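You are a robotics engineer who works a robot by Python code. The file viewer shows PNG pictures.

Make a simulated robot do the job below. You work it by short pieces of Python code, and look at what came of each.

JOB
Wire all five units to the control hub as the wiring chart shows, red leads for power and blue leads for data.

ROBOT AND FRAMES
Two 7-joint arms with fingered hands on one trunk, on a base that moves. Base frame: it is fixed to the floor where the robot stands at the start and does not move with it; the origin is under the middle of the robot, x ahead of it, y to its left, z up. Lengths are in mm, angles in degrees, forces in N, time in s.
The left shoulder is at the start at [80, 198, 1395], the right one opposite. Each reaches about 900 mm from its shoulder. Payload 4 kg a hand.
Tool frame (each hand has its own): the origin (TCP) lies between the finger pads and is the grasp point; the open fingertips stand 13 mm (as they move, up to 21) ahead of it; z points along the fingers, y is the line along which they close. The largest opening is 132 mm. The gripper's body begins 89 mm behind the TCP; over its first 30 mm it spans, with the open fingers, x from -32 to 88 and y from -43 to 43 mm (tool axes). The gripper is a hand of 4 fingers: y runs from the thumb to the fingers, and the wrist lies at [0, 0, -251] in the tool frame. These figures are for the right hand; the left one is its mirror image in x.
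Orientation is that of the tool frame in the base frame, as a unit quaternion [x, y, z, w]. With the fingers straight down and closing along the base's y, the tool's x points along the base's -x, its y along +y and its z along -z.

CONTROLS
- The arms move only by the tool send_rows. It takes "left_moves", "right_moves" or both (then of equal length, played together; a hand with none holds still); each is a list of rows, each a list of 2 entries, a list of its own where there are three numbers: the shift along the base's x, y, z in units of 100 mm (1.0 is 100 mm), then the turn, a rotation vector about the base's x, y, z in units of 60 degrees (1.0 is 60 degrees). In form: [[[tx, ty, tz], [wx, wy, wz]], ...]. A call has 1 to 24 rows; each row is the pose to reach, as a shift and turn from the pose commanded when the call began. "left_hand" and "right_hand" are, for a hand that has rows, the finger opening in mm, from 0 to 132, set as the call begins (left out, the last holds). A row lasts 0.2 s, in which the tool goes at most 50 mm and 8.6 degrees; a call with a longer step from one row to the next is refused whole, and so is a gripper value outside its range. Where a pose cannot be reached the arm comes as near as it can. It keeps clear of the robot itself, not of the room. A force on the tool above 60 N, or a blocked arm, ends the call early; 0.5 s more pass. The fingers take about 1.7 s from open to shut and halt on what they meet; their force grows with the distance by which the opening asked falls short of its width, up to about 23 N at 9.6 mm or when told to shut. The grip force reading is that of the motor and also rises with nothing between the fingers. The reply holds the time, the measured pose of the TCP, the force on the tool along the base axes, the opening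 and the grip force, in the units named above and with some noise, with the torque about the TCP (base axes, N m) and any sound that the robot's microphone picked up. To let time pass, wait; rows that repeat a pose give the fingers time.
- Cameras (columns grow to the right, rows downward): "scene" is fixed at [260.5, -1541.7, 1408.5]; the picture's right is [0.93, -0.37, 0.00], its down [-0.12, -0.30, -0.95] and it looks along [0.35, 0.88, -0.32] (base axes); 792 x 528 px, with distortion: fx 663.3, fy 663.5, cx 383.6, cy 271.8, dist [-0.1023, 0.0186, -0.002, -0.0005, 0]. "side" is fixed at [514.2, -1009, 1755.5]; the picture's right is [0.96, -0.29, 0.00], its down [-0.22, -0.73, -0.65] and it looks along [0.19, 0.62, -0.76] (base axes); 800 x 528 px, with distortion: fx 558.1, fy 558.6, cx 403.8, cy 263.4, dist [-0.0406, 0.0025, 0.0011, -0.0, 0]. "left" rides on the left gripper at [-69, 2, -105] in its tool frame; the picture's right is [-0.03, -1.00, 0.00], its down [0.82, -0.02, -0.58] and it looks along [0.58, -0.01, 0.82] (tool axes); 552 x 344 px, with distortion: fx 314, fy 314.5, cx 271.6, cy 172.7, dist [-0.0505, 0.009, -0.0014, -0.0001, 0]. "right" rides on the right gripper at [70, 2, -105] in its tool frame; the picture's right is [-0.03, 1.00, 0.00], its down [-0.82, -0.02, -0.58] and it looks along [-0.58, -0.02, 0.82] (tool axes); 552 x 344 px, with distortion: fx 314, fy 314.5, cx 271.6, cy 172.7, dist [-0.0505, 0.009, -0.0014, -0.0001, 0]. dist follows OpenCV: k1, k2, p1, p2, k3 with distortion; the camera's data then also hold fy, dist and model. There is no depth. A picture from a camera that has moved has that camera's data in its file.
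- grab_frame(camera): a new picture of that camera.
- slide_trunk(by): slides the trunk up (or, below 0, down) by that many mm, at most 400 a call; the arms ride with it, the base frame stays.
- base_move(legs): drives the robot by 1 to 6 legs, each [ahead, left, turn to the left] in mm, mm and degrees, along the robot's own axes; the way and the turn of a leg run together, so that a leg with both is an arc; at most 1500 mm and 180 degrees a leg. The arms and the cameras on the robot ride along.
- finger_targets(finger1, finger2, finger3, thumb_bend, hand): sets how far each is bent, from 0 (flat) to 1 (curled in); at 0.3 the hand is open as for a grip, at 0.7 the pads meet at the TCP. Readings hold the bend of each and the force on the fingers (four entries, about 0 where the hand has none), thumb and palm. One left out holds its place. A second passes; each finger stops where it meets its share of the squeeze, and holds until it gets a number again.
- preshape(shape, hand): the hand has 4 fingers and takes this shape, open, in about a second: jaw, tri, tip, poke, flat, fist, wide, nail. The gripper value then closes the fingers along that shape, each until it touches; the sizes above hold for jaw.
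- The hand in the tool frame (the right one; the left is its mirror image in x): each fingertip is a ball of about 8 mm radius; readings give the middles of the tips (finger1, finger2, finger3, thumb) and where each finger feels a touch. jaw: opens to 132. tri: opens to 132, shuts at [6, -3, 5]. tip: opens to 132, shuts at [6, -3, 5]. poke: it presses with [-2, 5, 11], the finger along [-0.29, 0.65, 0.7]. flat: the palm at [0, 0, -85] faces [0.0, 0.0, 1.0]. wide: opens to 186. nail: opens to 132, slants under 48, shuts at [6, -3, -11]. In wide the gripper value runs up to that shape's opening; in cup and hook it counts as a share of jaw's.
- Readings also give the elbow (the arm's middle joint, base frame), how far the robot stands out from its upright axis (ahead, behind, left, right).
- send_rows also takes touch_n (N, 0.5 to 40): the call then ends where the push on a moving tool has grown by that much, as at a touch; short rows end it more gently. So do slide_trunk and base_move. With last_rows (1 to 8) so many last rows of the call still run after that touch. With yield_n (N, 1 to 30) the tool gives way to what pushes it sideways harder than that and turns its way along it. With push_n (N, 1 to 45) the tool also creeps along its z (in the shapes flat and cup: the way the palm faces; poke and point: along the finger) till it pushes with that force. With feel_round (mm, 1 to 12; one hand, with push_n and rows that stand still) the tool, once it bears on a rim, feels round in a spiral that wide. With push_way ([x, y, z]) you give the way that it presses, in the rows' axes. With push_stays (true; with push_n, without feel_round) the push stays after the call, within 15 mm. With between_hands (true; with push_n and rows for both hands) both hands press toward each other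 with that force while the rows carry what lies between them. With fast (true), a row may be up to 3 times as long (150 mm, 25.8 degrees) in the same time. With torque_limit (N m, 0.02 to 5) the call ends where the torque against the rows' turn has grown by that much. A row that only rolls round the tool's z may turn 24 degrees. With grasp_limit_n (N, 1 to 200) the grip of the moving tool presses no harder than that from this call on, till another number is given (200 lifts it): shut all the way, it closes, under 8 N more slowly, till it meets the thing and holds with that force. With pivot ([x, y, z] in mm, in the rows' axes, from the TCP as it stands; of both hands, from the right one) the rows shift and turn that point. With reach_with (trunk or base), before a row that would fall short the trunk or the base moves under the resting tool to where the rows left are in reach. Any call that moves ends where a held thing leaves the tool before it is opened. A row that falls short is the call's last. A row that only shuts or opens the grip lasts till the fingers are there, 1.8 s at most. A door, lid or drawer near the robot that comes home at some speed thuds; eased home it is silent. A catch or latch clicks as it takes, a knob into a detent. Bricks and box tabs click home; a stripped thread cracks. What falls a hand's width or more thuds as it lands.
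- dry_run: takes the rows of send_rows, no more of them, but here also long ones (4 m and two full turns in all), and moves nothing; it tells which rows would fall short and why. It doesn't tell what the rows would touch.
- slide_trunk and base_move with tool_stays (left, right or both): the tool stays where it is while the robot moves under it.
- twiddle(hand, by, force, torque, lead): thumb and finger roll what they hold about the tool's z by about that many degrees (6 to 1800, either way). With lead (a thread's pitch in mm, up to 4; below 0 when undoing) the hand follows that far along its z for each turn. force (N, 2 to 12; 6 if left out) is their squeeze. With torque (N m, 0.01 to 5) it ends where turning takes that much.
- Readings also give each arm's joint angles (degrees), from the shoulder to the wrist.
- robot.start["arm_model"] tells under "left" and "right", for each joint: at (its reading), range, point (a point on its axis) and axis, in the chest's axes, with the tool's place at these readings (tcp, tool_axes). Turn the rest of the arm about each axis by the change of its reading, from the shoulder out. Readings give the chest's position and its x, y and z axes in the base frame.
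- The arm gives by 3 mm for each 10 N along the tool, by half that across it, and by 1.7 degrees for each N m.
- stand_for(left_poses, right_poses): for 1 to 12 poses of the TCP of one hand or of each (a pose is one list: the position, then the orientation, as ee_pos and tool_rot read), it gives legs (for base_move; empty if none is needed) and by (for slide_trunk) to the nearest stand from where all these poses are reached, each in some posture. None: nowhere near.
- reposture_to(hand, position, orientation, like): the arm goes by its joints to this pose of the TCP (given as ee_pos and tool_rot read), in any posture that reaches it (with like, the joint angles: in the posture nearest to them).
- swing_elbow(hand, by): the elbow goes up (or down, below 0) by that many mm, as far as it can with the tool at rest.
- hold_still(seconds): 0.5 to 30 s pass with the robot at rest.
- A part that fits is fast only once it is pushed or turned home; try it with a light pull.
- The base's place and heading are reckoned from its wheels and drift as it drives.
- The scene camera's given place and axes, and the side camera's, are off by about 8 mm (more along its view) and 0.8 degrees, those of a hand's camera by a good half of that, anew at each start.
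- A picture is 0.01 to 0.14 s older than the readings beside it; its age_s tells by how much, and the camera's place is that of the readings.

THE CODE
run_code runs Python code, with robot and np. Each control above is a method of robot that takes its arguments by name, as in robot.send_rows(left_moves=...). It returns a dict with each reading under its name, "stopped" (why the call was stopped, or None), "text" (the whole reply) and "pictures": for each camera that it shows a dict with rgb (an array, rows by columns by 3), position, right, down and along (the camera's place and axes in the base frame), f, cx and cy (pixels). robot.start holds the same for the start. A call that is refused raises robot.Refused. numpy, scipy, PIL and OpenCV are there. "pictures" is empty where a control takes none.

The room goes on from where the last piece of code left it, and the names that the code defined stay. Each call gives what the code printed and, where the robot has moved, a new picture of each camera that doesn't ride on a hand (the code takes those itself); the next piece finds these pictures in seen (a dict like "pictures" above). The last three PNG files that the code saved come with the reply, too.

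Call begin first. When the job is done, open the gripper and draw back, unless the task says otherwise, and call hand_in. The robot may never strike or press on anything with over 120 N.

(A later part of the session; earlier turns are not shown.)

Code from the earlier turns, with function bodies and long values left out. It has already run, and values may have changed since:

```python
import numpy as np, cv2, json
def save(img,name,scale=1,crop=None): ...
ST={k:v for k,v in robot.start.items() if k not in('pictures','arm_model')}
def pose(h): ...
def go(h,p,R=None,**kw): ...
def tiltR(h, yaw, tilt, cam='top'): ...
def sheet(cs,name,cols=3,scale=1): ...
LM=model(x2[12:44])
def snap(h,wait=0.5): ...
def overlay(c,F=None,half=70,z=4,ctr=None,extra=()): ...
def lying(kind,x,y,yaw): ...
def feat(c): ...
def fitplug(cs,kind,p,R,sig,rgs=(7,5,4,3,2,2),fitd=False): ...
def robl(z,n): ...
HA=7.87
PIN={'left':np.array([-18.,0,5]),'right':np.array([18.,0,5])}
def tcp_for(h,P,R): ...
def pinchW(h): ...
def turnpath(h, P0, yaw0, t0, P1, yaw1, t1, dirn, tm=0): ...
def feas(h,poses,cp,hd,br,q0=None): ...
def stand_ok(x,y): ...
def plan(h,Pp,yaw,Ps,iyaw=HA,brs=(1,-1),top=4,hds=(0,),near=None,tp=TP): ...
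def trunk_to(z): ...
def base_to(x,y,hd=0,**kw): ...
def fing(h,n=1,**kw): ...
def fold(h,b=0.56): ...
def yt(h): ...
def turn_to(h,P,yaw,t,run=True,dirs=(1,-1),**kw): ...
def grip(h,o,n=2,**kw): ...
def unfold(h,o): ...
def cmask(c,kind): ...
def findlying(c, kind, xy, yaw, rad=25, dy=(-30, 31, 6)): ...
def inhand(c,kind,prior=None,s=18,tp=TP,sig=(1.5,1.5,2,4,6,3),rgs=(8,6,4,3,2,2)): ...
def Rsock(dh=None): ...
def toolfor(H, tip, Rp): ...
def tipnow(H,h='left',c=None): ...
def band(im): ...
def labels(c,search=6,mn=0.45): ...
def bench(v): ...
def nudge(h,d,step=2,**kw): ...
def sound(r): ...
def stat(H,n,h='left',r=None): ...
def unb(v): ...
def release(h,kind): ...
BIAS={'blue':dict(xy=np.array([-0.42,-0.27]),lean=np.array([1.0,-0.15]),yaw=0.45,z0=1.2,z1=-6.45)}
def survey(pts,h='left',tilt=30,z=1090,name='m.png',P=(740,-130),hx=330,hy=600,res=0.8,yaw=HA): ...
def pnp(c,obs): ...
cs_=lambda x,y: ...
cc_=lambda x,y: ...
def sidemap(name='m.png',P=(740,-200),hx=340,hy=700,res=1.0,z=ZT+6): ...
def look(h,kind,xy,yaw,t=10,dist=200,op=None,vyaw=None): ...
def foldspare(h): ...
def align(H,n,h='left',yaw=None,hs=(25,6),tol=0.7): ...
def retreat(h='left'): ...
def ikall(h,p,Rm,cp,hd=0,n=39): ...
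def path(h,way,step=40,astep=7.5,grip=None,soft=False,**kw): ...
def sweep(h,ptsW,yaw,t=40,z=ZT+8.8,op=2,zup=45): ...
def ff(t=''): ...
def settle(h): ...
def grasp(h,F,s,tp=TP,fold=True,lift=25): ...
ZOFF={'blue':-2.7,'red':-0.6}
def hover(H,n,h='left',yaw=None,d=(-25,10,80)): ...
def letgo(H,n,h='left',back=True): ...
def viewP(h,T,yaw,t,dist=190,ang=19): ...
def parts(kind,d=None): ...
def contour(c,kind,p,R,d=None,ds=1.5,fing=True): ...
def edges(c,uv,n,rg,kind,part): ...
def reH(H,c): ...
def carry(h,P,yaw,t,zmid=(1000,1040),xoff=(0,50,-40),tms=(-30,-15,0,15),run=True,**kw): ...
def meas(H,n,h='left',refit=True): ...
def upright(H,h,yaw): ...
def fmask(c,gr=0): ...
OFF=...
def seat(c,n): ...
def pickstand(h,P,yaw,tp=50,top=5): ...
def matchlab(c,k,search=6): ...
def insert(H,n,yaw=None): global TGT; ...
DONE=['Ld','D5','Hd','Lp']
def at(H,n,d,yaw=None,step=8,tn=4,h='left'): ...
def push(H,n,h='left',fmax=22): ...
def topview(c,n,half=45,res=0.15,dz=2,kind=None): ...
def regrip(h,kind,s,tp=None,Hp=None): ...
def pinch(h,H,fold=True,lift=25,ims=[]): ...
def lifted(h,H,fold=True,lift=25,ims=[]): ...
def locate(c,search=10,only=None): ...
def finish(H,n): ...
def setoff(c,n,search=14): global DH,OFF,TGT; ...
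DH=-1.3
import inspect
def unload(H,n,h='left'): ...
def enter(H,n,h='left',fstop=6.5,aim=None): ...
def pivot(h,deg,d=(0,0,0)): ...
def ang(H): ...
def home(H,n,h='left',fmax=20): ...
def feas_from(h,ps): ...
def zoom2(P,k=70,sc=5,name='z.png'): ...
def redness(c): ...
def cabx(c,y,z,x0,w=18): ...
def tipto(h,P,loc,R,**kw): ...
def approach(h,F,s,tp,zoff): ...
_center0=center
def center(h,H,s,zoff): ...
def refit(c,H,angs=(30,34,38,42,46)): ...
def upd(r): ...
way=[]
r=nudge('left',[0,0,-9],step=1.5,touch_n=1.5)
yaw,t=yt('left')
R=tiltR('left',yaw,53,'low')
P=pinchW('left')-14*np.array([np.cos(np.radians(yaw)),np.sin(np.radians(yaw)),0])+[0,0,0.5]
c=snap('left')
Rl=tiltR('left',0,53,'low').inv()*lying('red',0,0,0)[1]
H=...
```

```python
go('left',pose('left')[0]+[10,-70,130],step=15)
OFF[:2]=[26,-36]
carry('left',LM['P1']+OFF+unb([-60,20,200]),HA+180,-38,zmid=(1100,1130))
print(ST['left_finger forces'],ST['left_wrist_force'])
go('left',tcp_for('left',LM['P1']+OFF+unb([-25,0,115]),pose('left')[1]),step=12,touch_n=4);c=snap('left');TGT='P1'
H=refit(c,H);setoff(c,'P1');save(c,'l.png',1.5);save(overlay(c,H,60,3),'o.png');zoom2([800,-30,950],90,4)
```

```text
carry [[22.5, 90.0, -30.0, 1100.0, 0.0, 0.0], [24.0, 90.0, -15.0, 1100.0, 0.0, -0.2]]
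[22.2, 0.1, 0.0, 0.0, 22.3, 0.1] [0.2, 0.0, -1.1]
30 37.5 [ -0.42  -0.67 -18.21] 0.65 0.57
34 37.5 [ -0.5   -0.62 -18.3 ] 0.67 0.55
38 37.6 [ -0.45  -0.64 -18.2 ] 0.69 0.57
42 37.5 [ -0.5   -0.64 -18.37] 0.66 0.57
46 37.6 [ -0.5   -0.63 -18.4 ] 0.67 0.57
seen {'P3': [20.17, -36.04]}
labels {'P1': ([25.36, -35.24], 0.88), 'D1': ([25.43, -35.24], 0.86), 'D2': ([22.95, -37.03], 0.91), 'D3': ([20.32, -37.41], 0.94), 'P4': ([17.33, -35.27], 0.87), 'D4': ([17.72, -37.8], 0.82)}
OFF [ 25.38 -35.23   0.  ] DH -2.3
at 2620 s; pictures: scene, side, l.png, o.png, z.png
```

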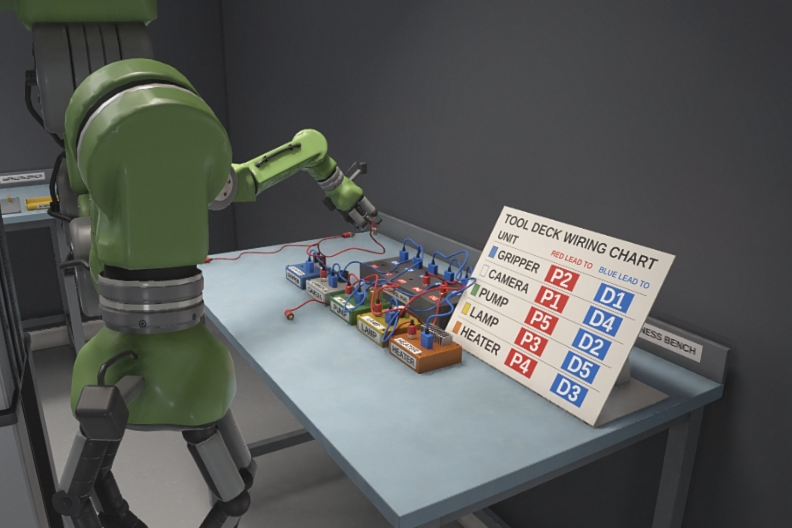

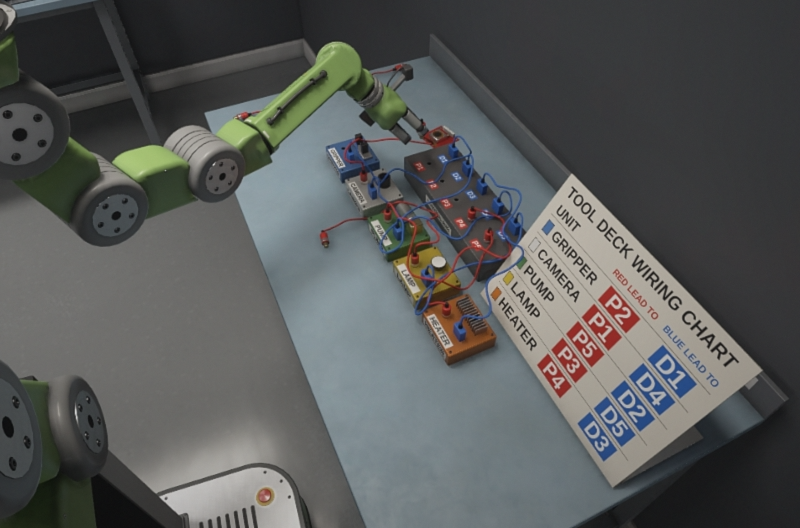

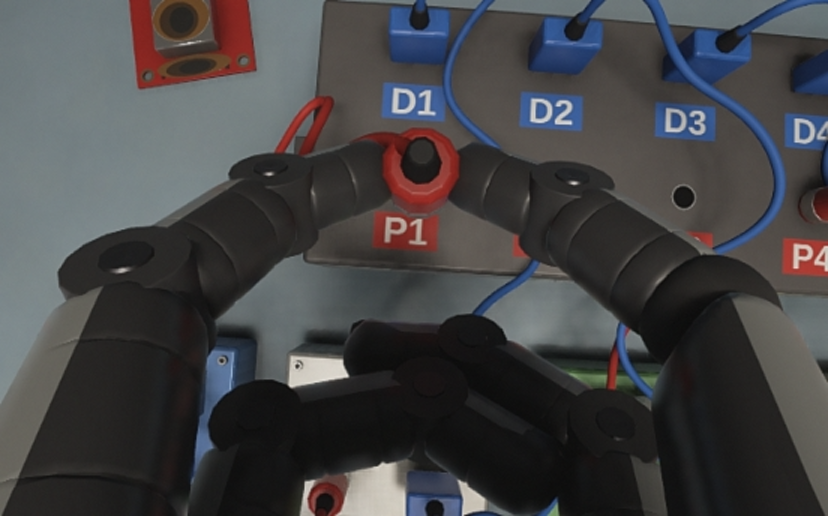

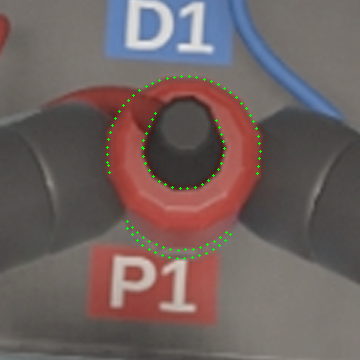

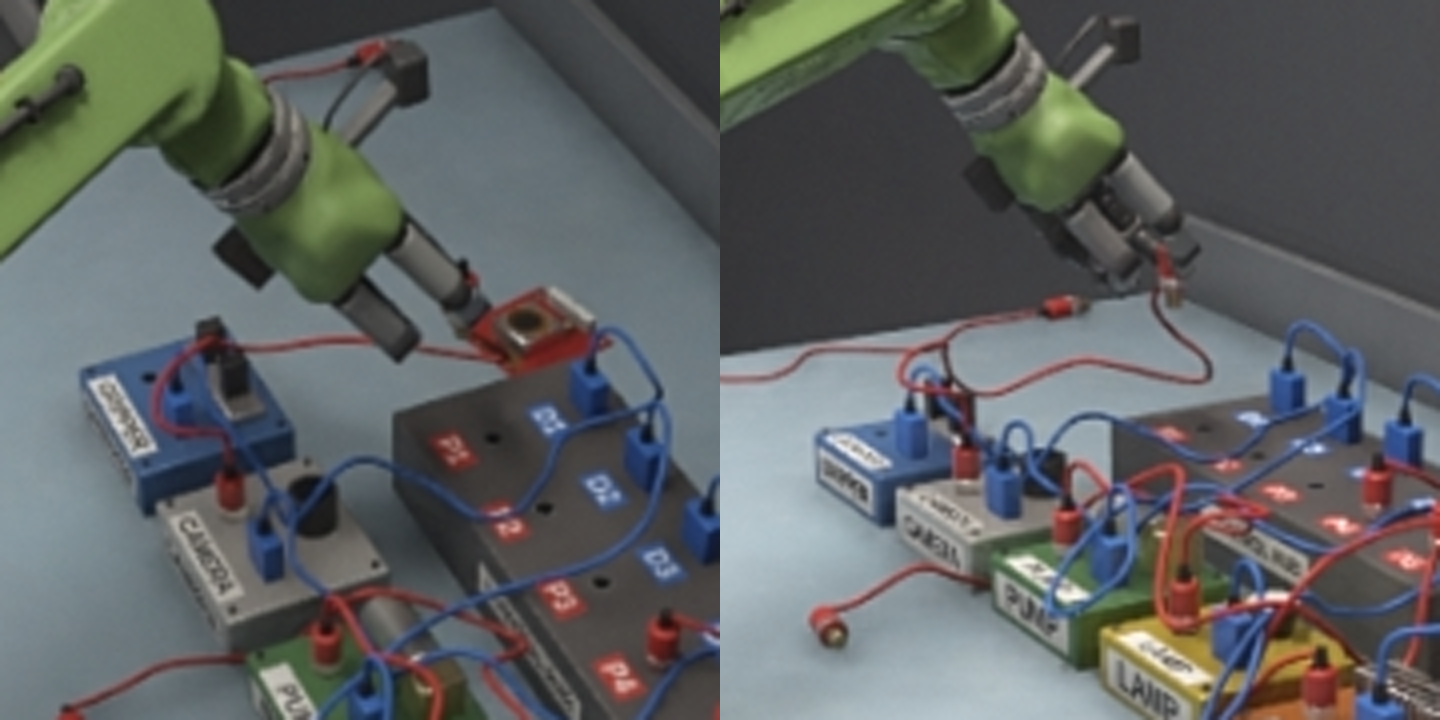

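```python
H=hover(H,'P1',d=(-10,15,45))
H=align(H,'P1',hs=(20,5),tol=0.6)
zoom2([830,-30,920],70,5)
```

```text
inhand pinch in plug [ -0.56  -0.65 -18.48] ang 37.3 side -1.4 roll -2.5 0.57 0.66 [0.06 0.07 0.22 0.33 0.23 2.29]
seen {'P3': [20.27, -35.89]}
labels {'P1': ([25.5, -35.18], 0.94), 'D1': ([25.48, -35.1], 0.86), 'D2': ([23.05, -36.93], 0.9), 'D3': ([20.42, -37.2], 0.81)}
OFF [ 25.47 -35.12   0.  ] DH -2.28
  err [-0.4  1.9 20.6] lab 0.94 lean [-0.   0.3]  F [ 0.1 -0.1  0. ] s -18.5 ang 37.6 fit 0.67 ff [22  0  0  0 22]
  err [-1.4  0.8  7. ] lab 0.94 lean [-0.2 -0.1]  F [-0.2  0.2 -0.2] s -18.6 ang 37.4 fit 0.64 ff [22  0  0  0 22]
  err [-1.8  0.5  4.3] lab 0.95 lean [-0.2 -0. ]  F [ 0.  -0.5  0.1] s -18.6 ang 37.4 fit 0.6 ff [22  0  0  0 22]
  err [-0.7  0.6  4.2] lab 0.94 lean [-0.1 -0.1]  F [-0.4  0.  -0. ] s -18.6 ang 37.4 fit 0.62 ff [22  0  0  0 22]
at 2628 s; pictures: scene, side, l.png, o.png, z.png
```

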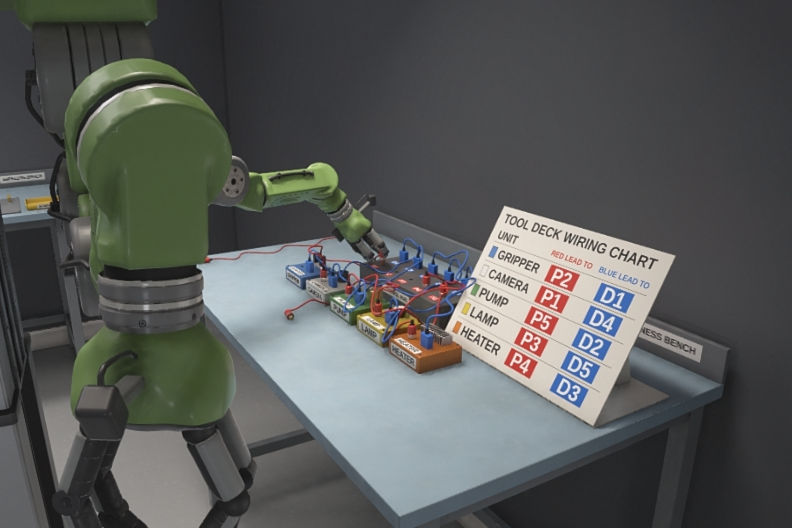

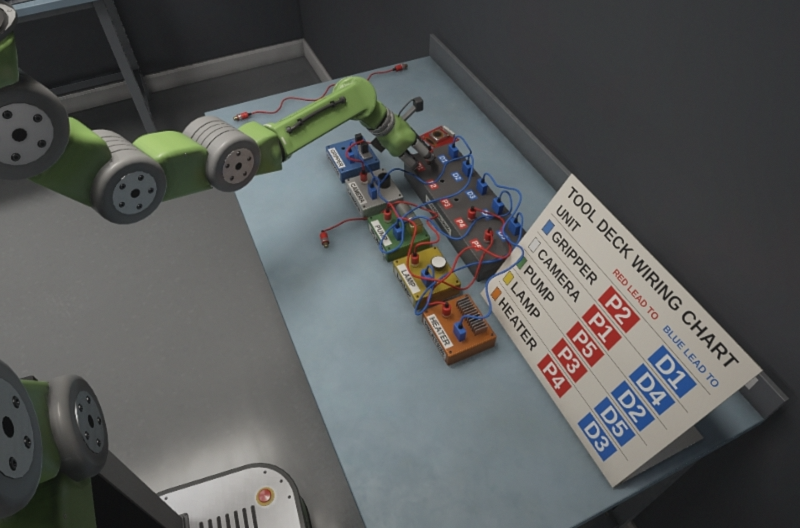

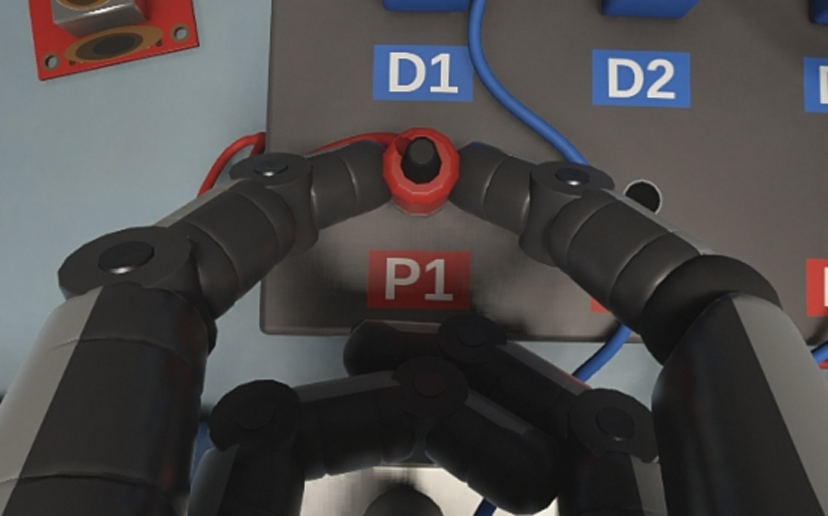

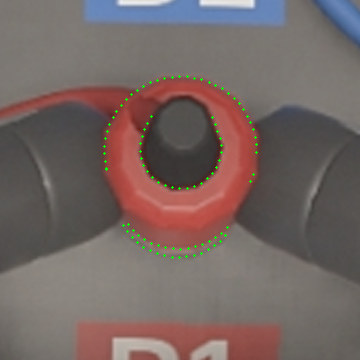

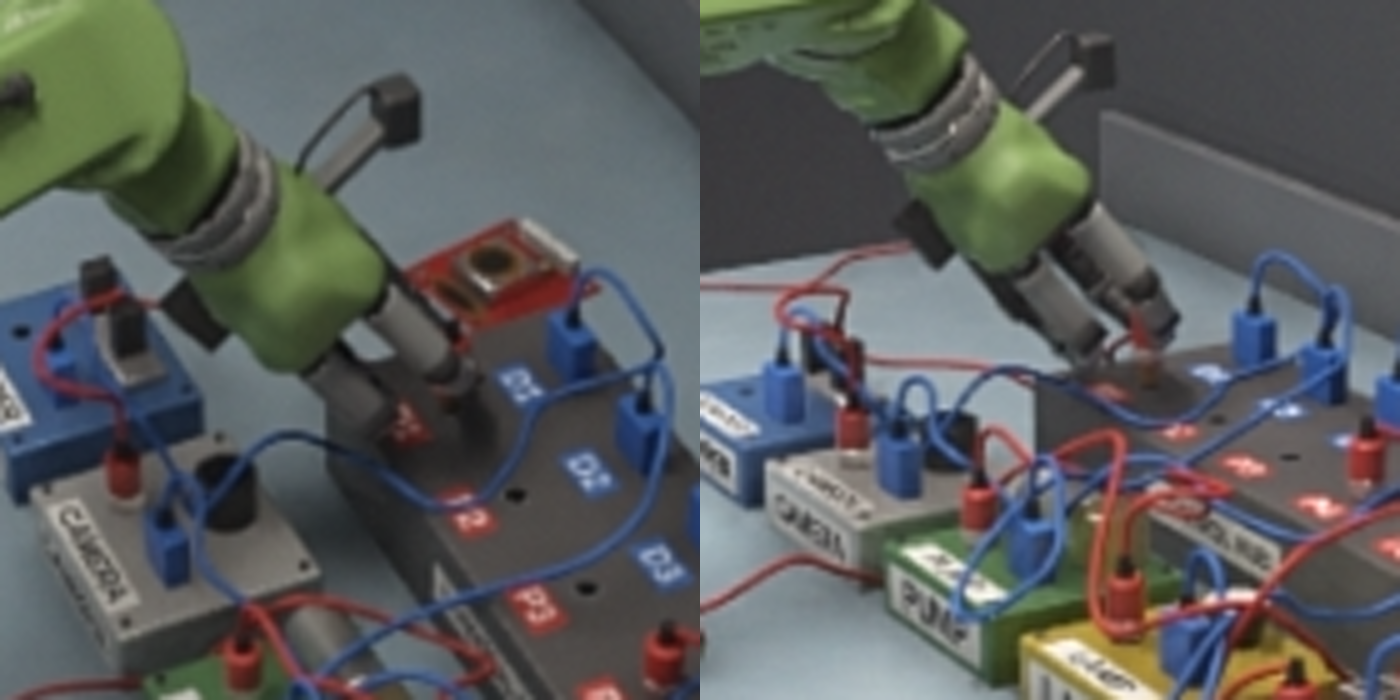

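```python
BIAS['red']['xy']=np.array([-0.6,0.3])
H,e=enter(H,'P1')
if e[2]<-1.5:
    H,ok=home(H,'P1');print(ok)
    if ok: DONE.append('P1');letgo(H,'P1')
```

```text
err [-0.7  0.6  4.1] lab 0.94 lean [-0.1 -0. ]  F [-0.   0.2 -0.1] s -18.7 ang 37.4 fit 0.63 ff [22  0  0  0 22]
  err [-0.1 -0.3  3.6] lab 0.92 lean [-0.2 -0.1]  F [ 0.   0.2 -0. ] s -18.7 ang 37.4 fit 0.64 ff [22  0  0  0 22]
  err [-0.5 -0.1  1.2] lab 0.93 lean [0.1 0.1]  F [-0.2  0.6  1.4] s -18.7 ang 37.2 fit 0.63 ff [23  0  0  0 22]
  err [-0.5 -0.1 -0.3] lab 0.94 lean [ 0.  -0.2]  F [ 0.1 -0.1  2.4] s -18.7 ang 37.3 fit 0.63 ff [23  0  0  0 23]
  err [-0.6 -0.  -0.8] lab 0.94 lean [-1.9 -0.7]  F [-0.8 -0.5  3.3] s -18.7 ang 39.4 fit 0.65 ff [23  0  0  0 23]
  err [-0.8 -0.  -2.5] lab 0.92 lean [-2.5 -0.9]  F [-0.8 -0.5  4.3] s -18.7 ang 40.1 fit 0.66 ff [23  0  0  0 24]
  err [-0.7 -0.1 -2.9] lab 0.91 lean [-2.3 -0.9]  F [-0.7 -1.   5.2] s -18.8 ang 40.0 fit 0.66 ff [23  0  0  0 24]
  err [-0.7 -0.1 -2.7] lab 0.91 lean [-2.1 -1.1]  F [-1.1 -0.4  6.5] s -18.8 ang 40.0 fit 0.62 ff [23  0  0  0 24]
  err [-0.6 -0.  -3.5] lab 0.91 lean [-1.3 -0.9]  F [-0.9 -0.3  7.2] s -18.8 ang 39.4 fit 0.63 ff [23  0  0  0 24]
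  err [-0.6 -0.  -3.6] lab 0.91 lean [-1.3 -0.8]  F [-0.8 -0.4  7.3] s -18.8 ang 39.4 fit 0.63 ff [23  0  0  0 24]
  err [-0.6 -0.  -4.6] lab 0.9 lean [-1.4 -1. ]  F [-1.  -0.4  9.8] s -18.8 ang 39.7 fit 0.61 ff [24  0  0  0 25]
  err [-0.4 -0.  -9.3] lab 0.87 lean [ 0.1 -0.8]  F [-0.9  0.1  9.3] s -18.7 ang 38.1 fit 0.65 ff [24  0  0  0 24]
['heard: snap']
  err [-0.3 -0.  -9.4] lab 0.87 lean [ 0.2 -0.8]  F [-0.5 -0.3  9.7] s -18.6 ang 38.1 fit 0.66 ff [24  0  0  0 25]
HOME z -9.3 -9.4
True
  err [-0.6 -0.2 -9.3] lab 0.88 lean [ 0.1 -0.9]  F [ 1.3 -0.4  2.7] s -18.6 ang 37.6 fit 0.62 ff [23  0  0  0 23]
  err [-0.6 -0.  -9. ] lab 0.89 lean [ 0.2 -0.5]  F [1.4 0.8 0.6] s -18.7 ang 37.2 fit 0.66 ff [23  0  0  0 23]
  err [-0.5  0.  -8.9] lab 0.88 lean [ 0.6 -0.2]  F [ 1.4  1.3 -0.7] s -18.7 ang 36.8 fit 0.64 ff [23  0  0  0 22]
open [-17.8, 25.6, 4.8] [-17.6, -24.7, -0.9] [0.1, 0.1, 0.0, 0.0, 0.0, 0.0] []
None [] [-0.2, -0.05, 0.06]
at 2657 s; pictures: scene, side, o.png, l.png
```

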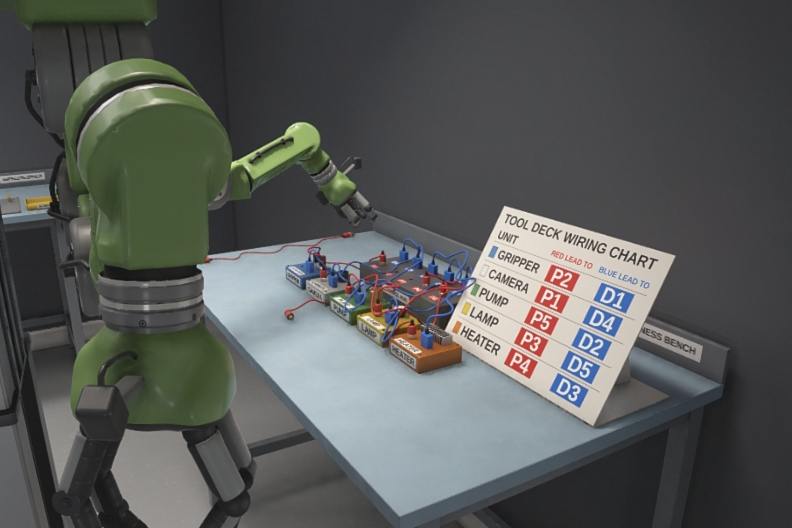

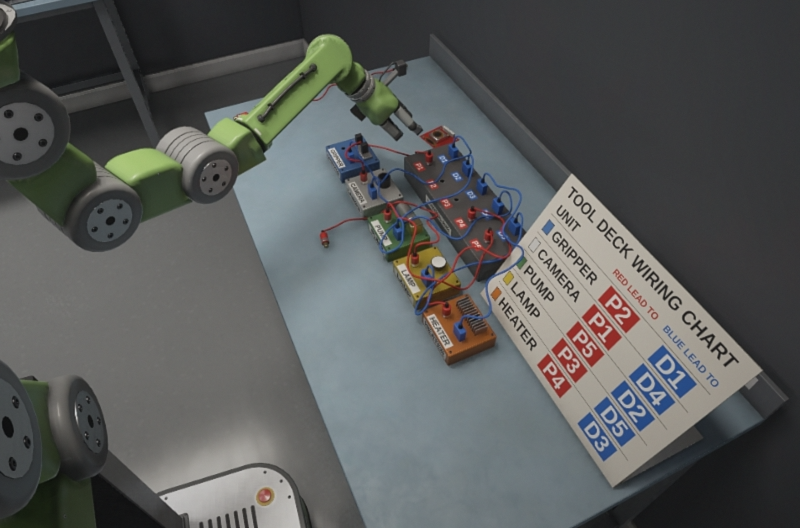

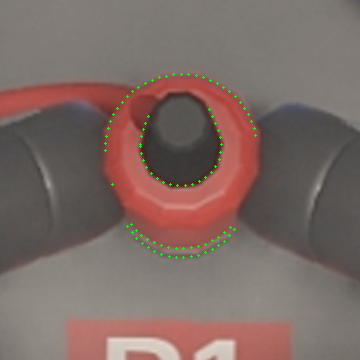

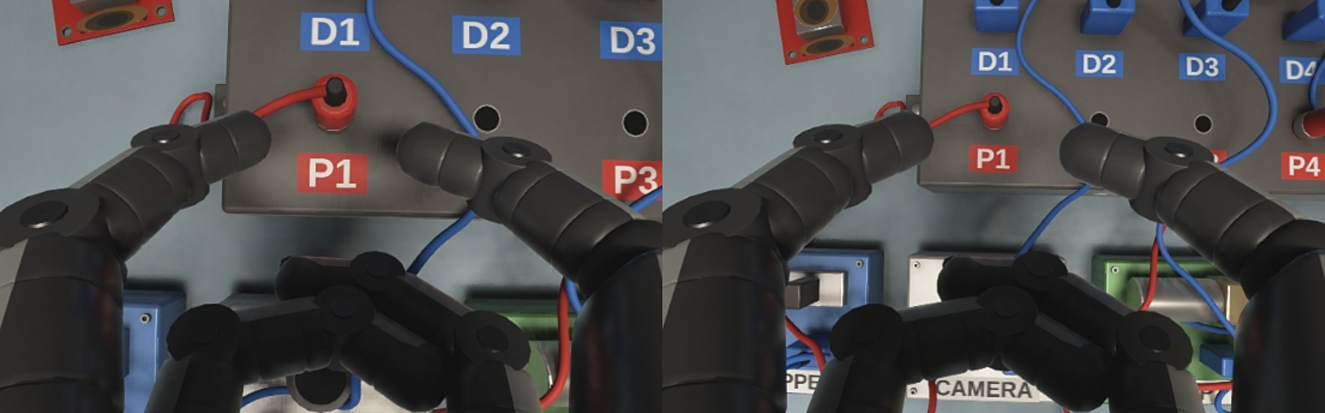

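```python
go('left',pose('left')[0]+[0,0,25]);unfold('left',70)
vs={}
for n in('P2','P3'):
    turn_to('left',LM[n]+OFF+unb([5,0,100]),HA+DH+180,-33);c=snap('left');setoff(c,n,8);vs[n]=(c,OFF.copy(),topview(c,n,50,0.15))
save(np.hstack([vs[n][2] for n in vs]),'t.png');sheet([vs[n][0] for n in vs],'l.png',2,1.3)
p=np.array([594,-197,858.])
res=plan('left',p+OFF,-95,LM['P3']+OFF,iyaw=HA,brs=(-1,),top=10,tp=53)
```

```text
turn [(46, 0, 0)]
seen {'P2': [22.95, -34.93], 'P3': [20.5, -35.32]}
labels {'P1': ([25.46, -33.81], 0.87), 'D1': ([25.74, -36.1], 0.86), 'P2': ([23.03, -34.96], 0.88), 'D2': ([23.01, -34.93], 0.96), 'P3': ([20.47, -34.33], 0.79), 'D3': ([20.63, -36.73], 0.8), 'D4': ([18.14, -37.07], 0.7)}
OFF [ 23.02 -34.98   0.  ] DH -2.22
turn [(45, 0, 0)]
seen {'P2': [23.19, -35.2], 'P3': [20.76, -35.58]}
labels {'D1': ([25.87, -36.25], 0.92), 'D2': ([23.4, -36.63], 0.93), 'P3': ([20.68, -35.6], 0.71), 'D3': ([20.78, -35.6], 0.71), 'P4': ([18.06, -35.1], 0.95), 'D4': ([18.45, -37.38], 0.89), 'D5': ([15.87, -37.7], 0.8)}
OFF [ 20.71 -35.6    0.  ] DH -2.19
left br -1 cands 61 [(27.0, 28, 150, -290, 1380, 0, -1, 1), (23.8, 24, 150, -220, 1380, 0, -1, 1), (22.0, 30, 200, -290, 1380, 0, -1, 1), (21.7, 22, 200, -290, 1420, 0, -1, 1), (21.1, 21, 200, -220, 1380, 0, -1, 1), (21.0, 21, 200, -220, 1420, 0, -1, 1), (19.0, 19, 150, -220, 1420, 0, -1, 1), (17.9, 18, 250, -220, 1420, 0, -1, 1), (17.9, 18, 250, -220, 1380, 0, -1, 1), (12.0, 28, 200, -290, 1330, 0, -1, 1)]
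at 2670 s; pictures: scene, side, t.png, l.png
```

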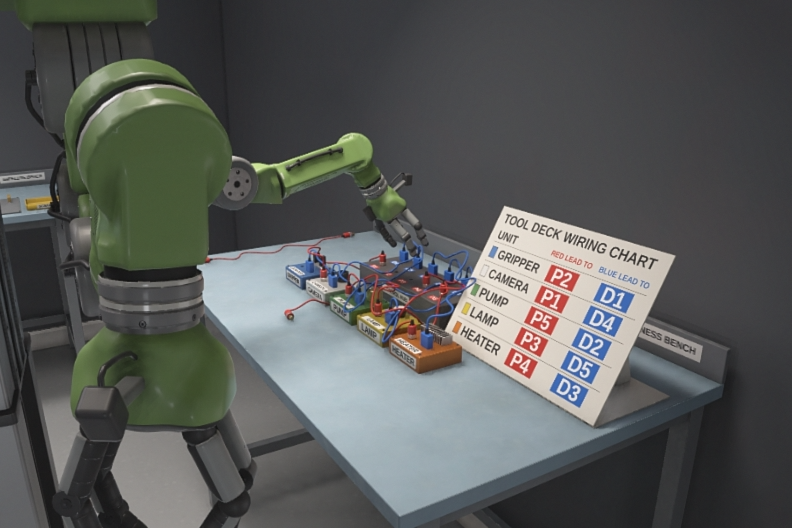

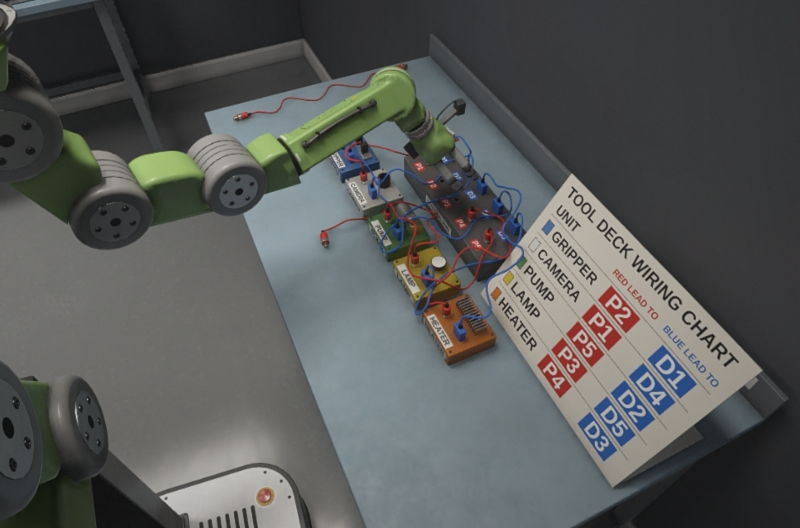

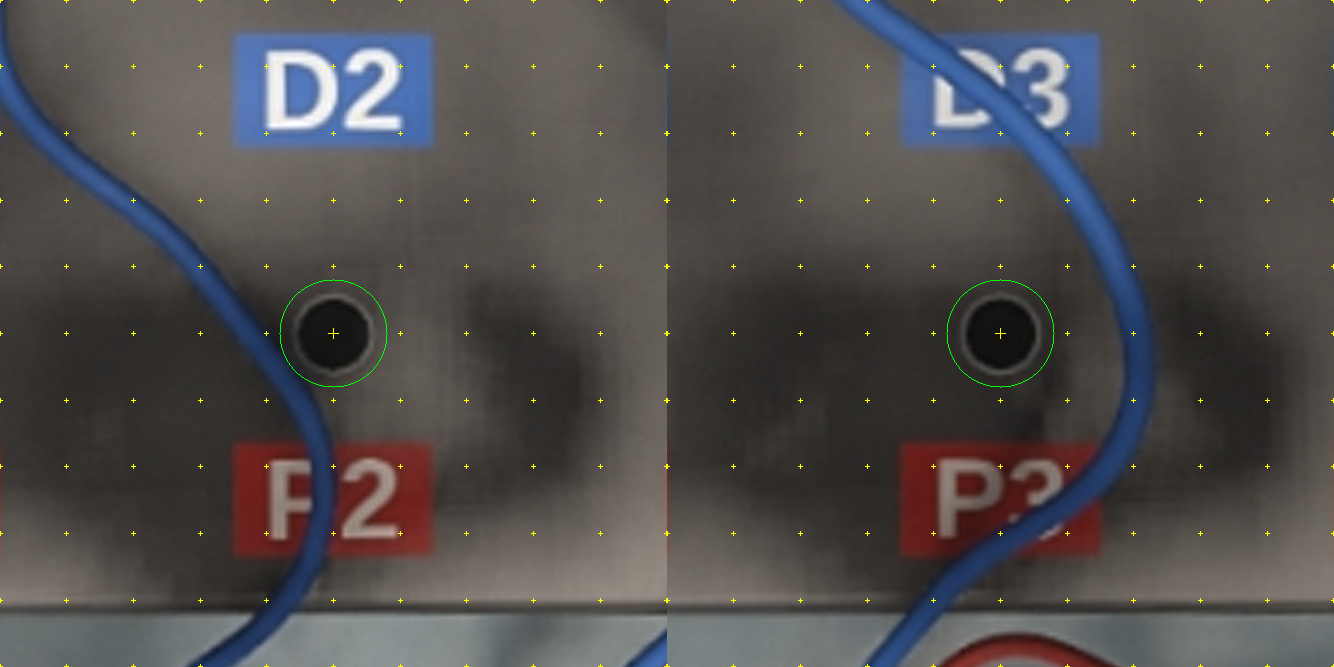

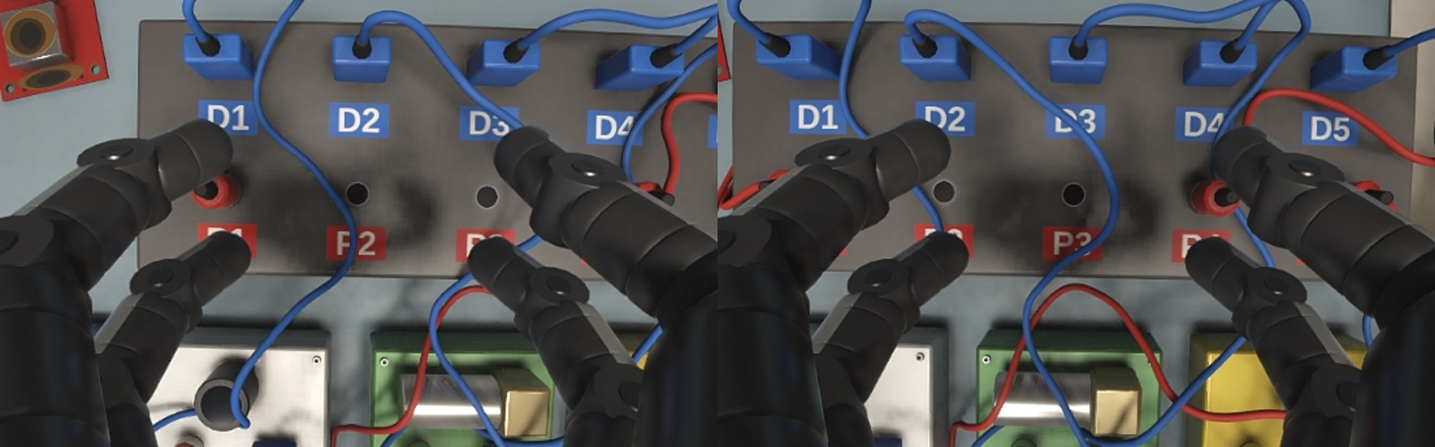

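```python
go('left',pose('left')[0]+[-60,-80,90],step=20);grip('left',32)
trunk_to(1385);base_to(150,-290)
OFF[:2]=[20,-25];T=p+OFF
carry('left',viewP('left',T,-95,20)+[0,0,80],-95,20,zmid=(1070,1100))
F=look('left','red',p[:2],-95,t=20,op=32)
save(F['c'],'l.png',1.5);save(overlay(F['c'],F,60,3),'o.png')
```

```text
base [149.5, -286.3, -0.7] chest [151.3, -290.9, 1384.3]
carry [[13.4, -280.2, 15.0, 1070.0, 50.0, 0.0], [4.1, -280.2, 15.0, 1100.0, 50.0, 0.0]]
turn [(19, 0, 0)]
lying [ 615.29 -215.59  859.59] -93.7 score 0.87 0.37 0.75
at 2696 s; pictures: scene, side, l.png, o.png
```

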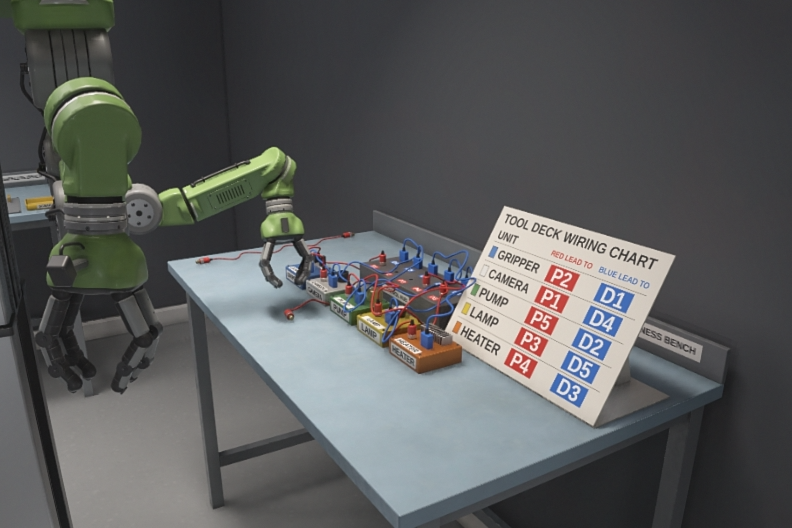

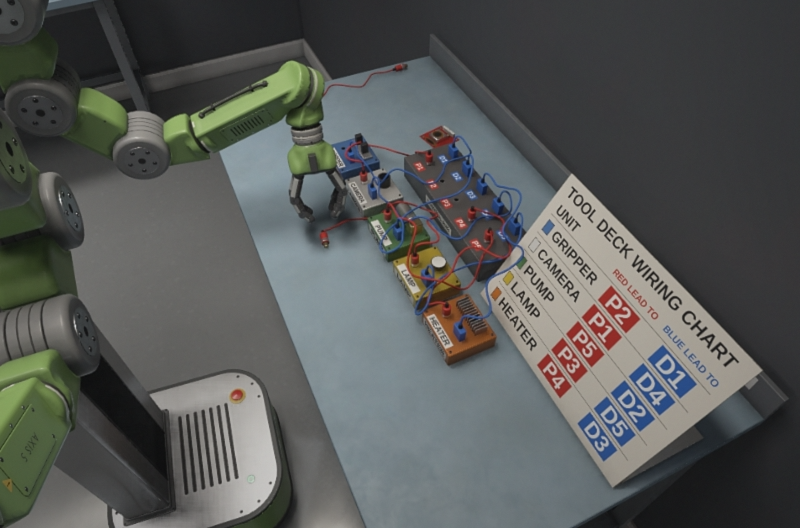

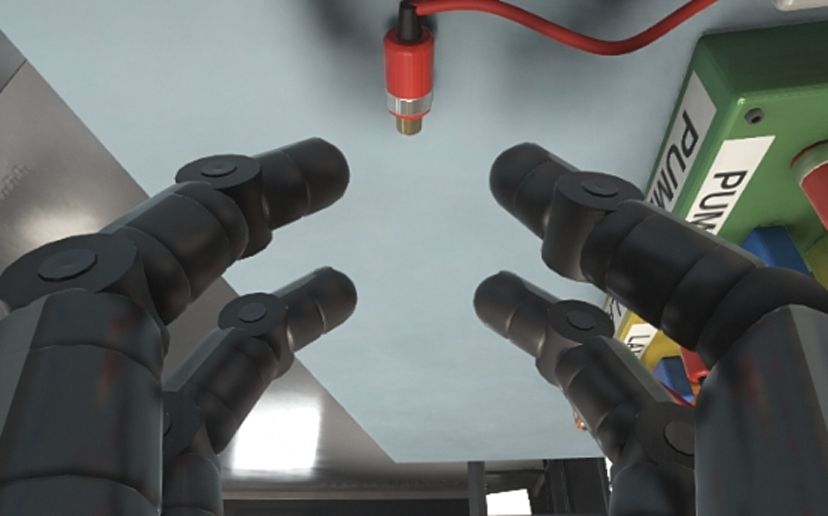

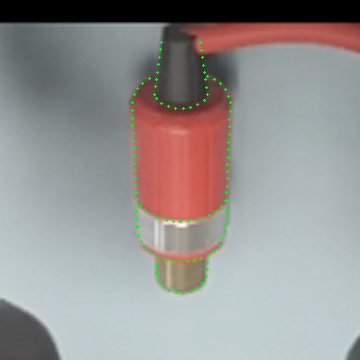

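```python
src=inspect.getsource(_center0).replace("def center(","def _center0(").replace("    return H","        if H['good']<.5: save(c,'l.png',1.5);save(overlay(c,H,60,3),'o.png');raise Halt('lost plug')\n    return H").replace("if abs(d[0])<.6","if abs(d[0])<.45")
exec(src)
ZOFF['red']=-0.8;grip('left',28)
H=approach('left',F,20,52,-0.8)
```

```text
turn [(27, 1, 0)]
pre [ 0.2   2.26 -0.04] -93.8 0.52 0.58
down False [-0.19 -1.73  0.9 ] [0.0, 0.1, 0.1, 0.0, 0.1, 0.0]
inhand pinch in plug [ -2.77   0.75 -16.51] ang 37.3 side -1.6 roll -0.8 0.56 0.65 [0.08 0.05 0.33 0.26 0.31 1.7 ]
inhand pinch in plug [ -1.51   0.65 -19.84] ang 37.4 side -1.8 roll -0.3 0.57 0.64 [0.08 0.05 0.34 0.27 0.32 1.75]
inhand pinch in plug [ -0.54   0.76 -19.9 ] ang 36.9 side -2.0 roll -1.1 0.58 0.61 [0.08 0.05 0.35 0.29 0.33 1.75]
inhand pinch in plug [ -0.68  -0.26 -20.1 ] ang 37.1 side -1.5 roll -0.7 0.57 0.63 [0.07 0.05 0.35 0.27 0.33 1.77]
[ 612.85 -194.35  860.7 ] [-0.58, 0.19, -0.32] [0.0, 0.1, 0.0, 0.0, 0.1, 0.0] [[ 591.93 -192.52  860.62]
 [ 634.52 -196.8   859.72]]
at 2709 s; pictures: scene, side, l.png, o.png
```

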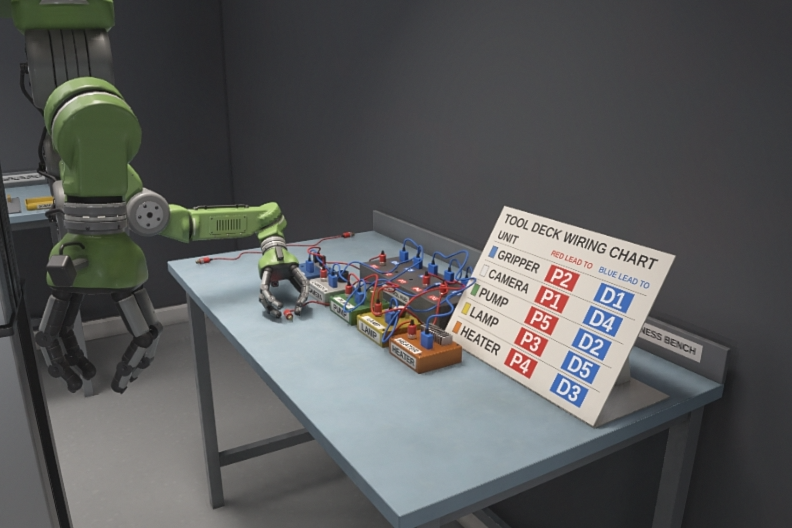

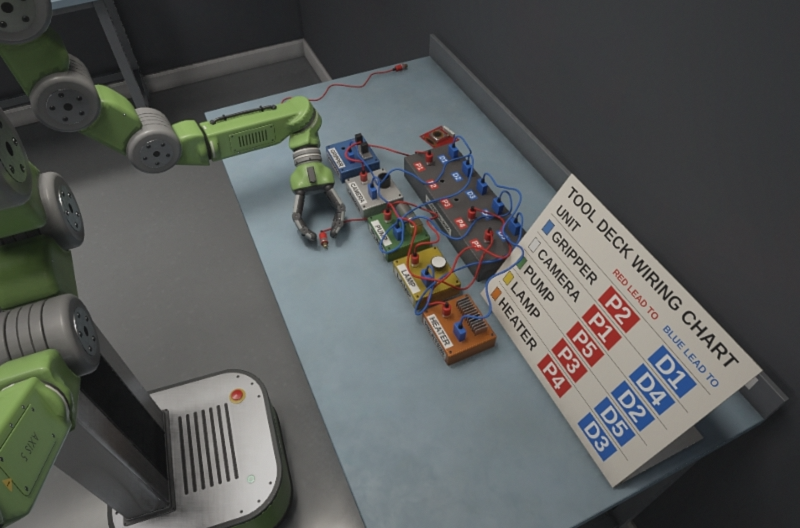

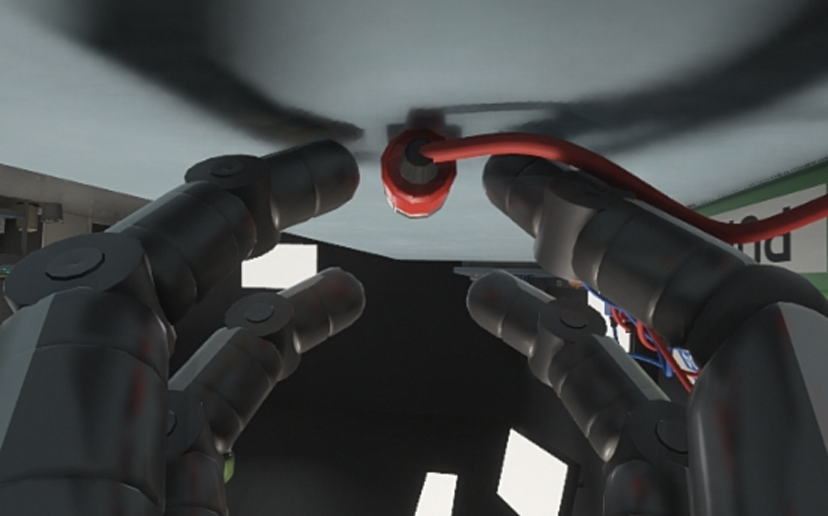

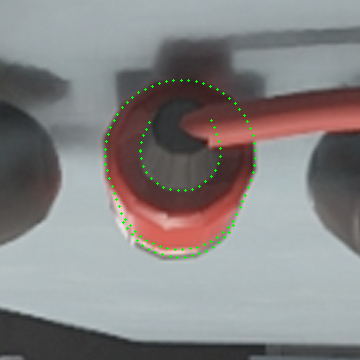

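```python
H=pinch('left',H)
go('left',pose('left')[0]+[15,0,110],step=12,touch_n=4)
OFF[:2]=[22,-32]
carry('left',LM['P3']+OFF+unb([-90,10,160]),HA+180,-38,zmid=(1040,1070))
print(ST['left_finger forces'],ST['left_wrist_force'])
go('left',tcp_for('left',LM['P3']+OFF+unb([-25,10,120]),pose('left')[1]),step=12,touch_n=4);c=snap('left');TGT='P3'
H=refit(c,H);setoff(c,'P3');save(c,'l.png',1.5);save(overlay(c,H,60,3),'o.png');zoom2([820,-190,950],90,4)
```

```text
grip [21.3, 0.0, 0.0, 0.0, 21.6, 0.1] 23.4 [-17.7, 13.9, 5.0] [-17.8, -12.6, 4.9] 4.9 -4.8
grip [21.4, 0.0, 0.1, 0.0, 21.6, 0.1] 23.0 [-17.7, 13.9, 5.0] [-17.8, -12.6, 4.9] 4.9 -4.8
fold [18.5, 8.9, -15.2] [21.7, 0.0, 0.0, 0.1, 21.6, 0.1]
inhand pinch in plug [ -0.25   0.14 -18.81] ang 36.5 side -2.3 roll -1.5 0.55 0.64 [0.06 0.06 0.25 0.33 0.28 2.36]
carry [[25.4, 282.0, 15.0, 1040.0, 50.0, 0.0], [23.8, 282.0, 0.0, 1040.0, 50.0, 0.2]]
[22.1, 0.0, 0.0, 0.1, 21.9, 0.0] [-0.1, 0.1, 0.1]
30 38.1 [ -0.53   0.41 -19.07] 0.74 0.46
34 38.2 [ -0.52   0.42 -19.12] 0.72 0.49
38 38.2 [ -0.52   0.43 -19.13] 0.72 0.49
42 38.2 [ -0.51   0.44 -19.11] 0.73 0.46
46 38.2 [ -0.53   0.45 -19.18] 0.73 0.48
seen {}
labels {'D1': ([27.85, -33.26], 0.9), 'D2': ([25.15, -33.62], 0.9), 'P3': ([22.14, -32.48], 0.71), 'D3': ([22.24, -32.57], 0.81), 'D4': ([19.81, -34.44], 0.77), 'D5': ([17.11, -34.97], 0.86)}
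OFF [ 22.25 -32.55   0.  ] DH -2.35
at 2753 s; pictures: scene, side, l.png, o.png, z.png
```

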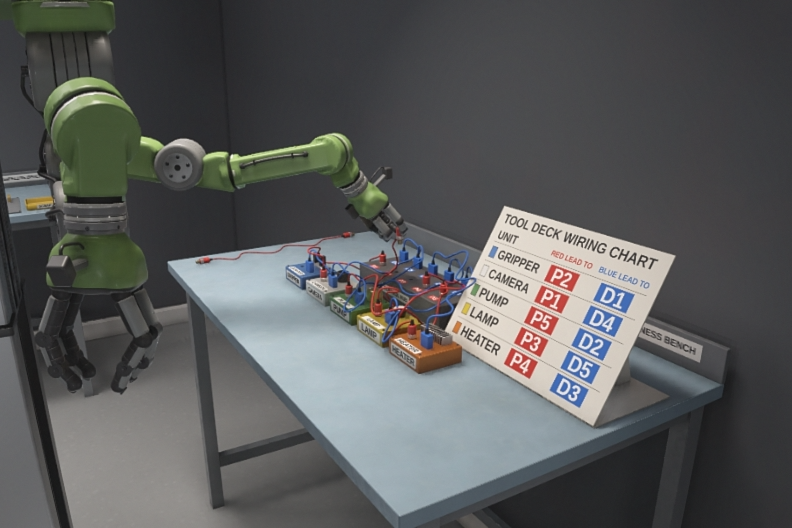

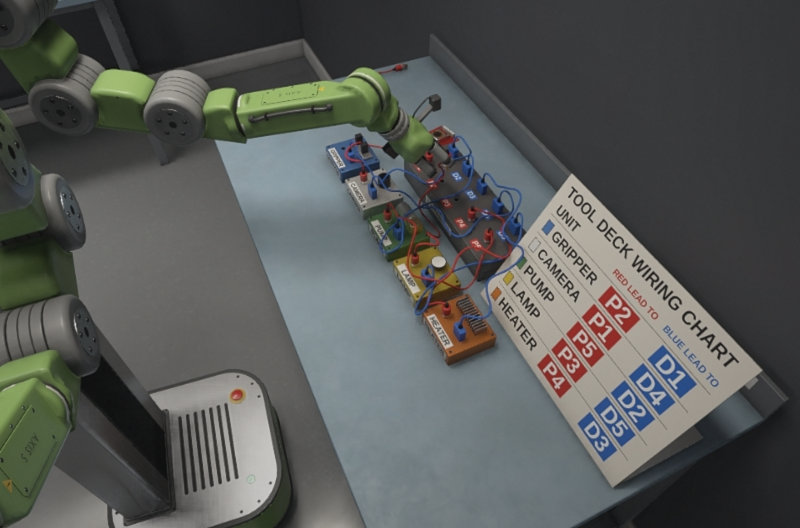

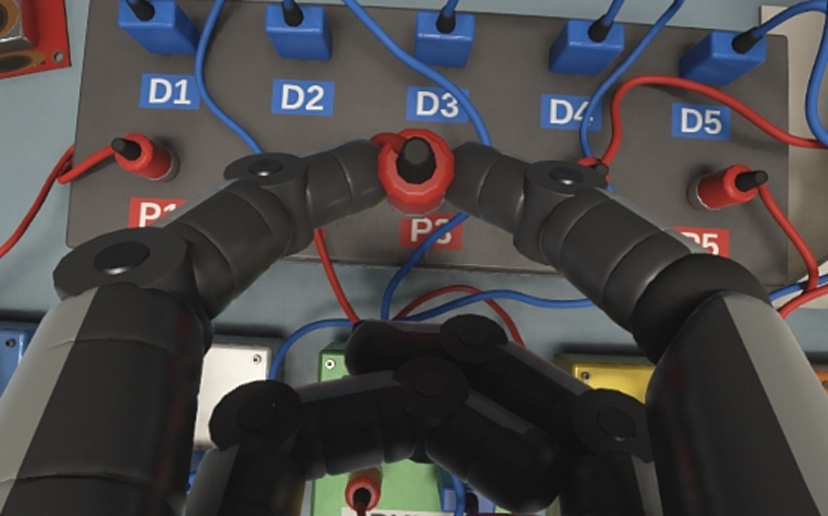

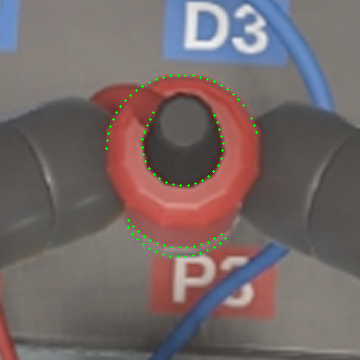

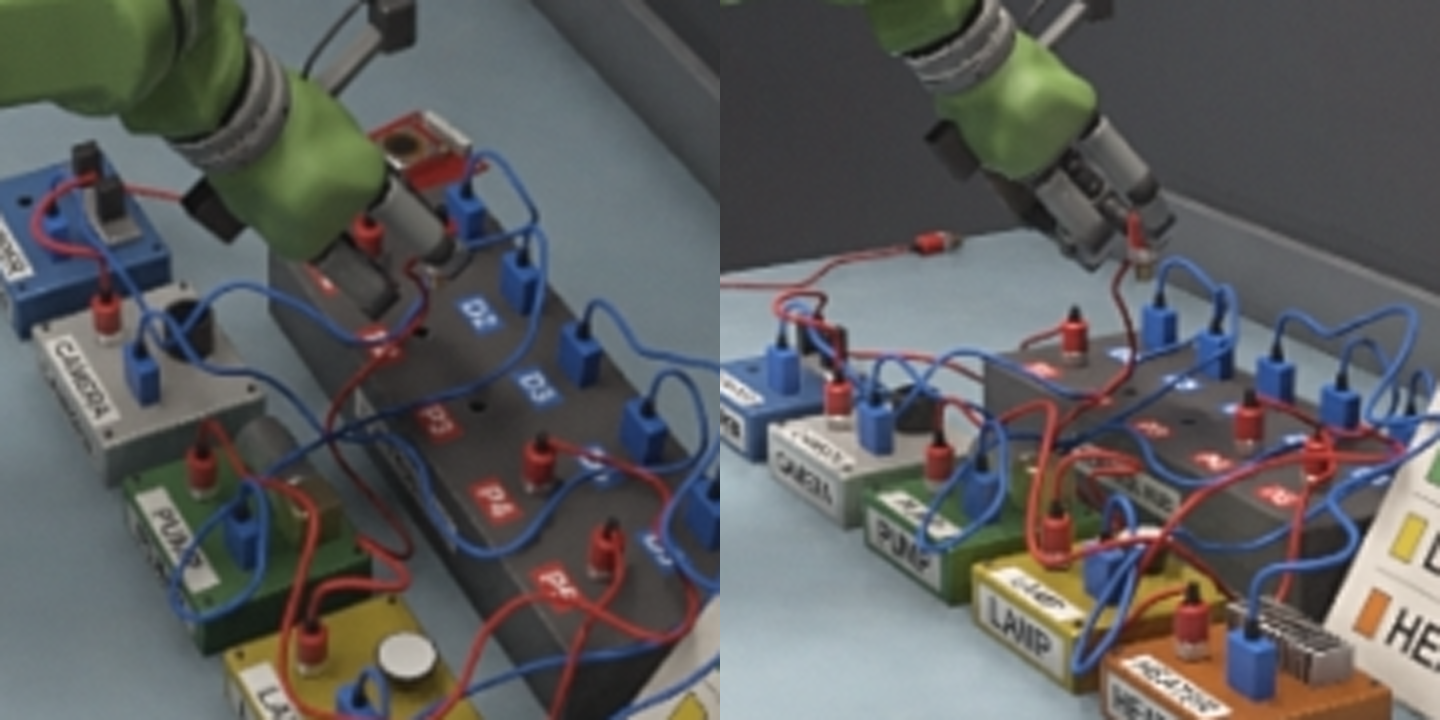

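```python
at(H,'P3',(-60,0,100));c=at(H,'P3',(-58,0,48));H=reH(H,c);setoff(c,'P3',6);a=c
b=at(H,'P3',(0,0,45))
H=align(H,'P3',hs=(20,5),tol=0.6)
sheet([a,b],'v.png',2,1.3)
```

```text
inhand pinch in plug [ -0.55   0.37 -19.15] ang 38.0 side -1.0 roll 2.6 0.5 0.66 [0.06 0.07 0.22 0.3  0.22 2.38]
seen {'P2': [25.06, -31.7], 'P3': [22.39, -31.86]}
labels {'P1': ([27.82, -30.65], 0.93), 'P4': ([19.58, -31.02], 0.98), 'P5': ([16.76, -31.09], 0.95)}
OFF [ 22.41 -31.86   0.  ] DH -2.4
  err [ 0.2  1.2 20.2] lab 0.62 lean [-0.4  0.2]  F [-0.4 -0.  -0.1] s -19.2 ang 38.5 fit 0.67 ff [22  0  0  0 22]
  err [-1.2  1.4  3.1] lab 0.59 lean [0.1 0.2]  F [0.  0.1 0.7] s -19.3 ang 38.3 fit 0.68 ff [22  0  0  0 22]
  err [0.3 0.  5.5] lab 0.65 lean [0.  0.2]  F [-0.  -0.2  0.1] s -19.3 ang 38.4 fit 0.7 ff [22  0  0  0 22]
  err [-0.7  0.8  5.5] lab 0.61 lean [-0.   0.1]  F [-0.2 -0.  -0. ] s -19.4 ang 38.4 fit 0.68 ff [22  0  0  0 22]
at 2768 s; pictures: scene, side, l.png, o.png, v.png
```

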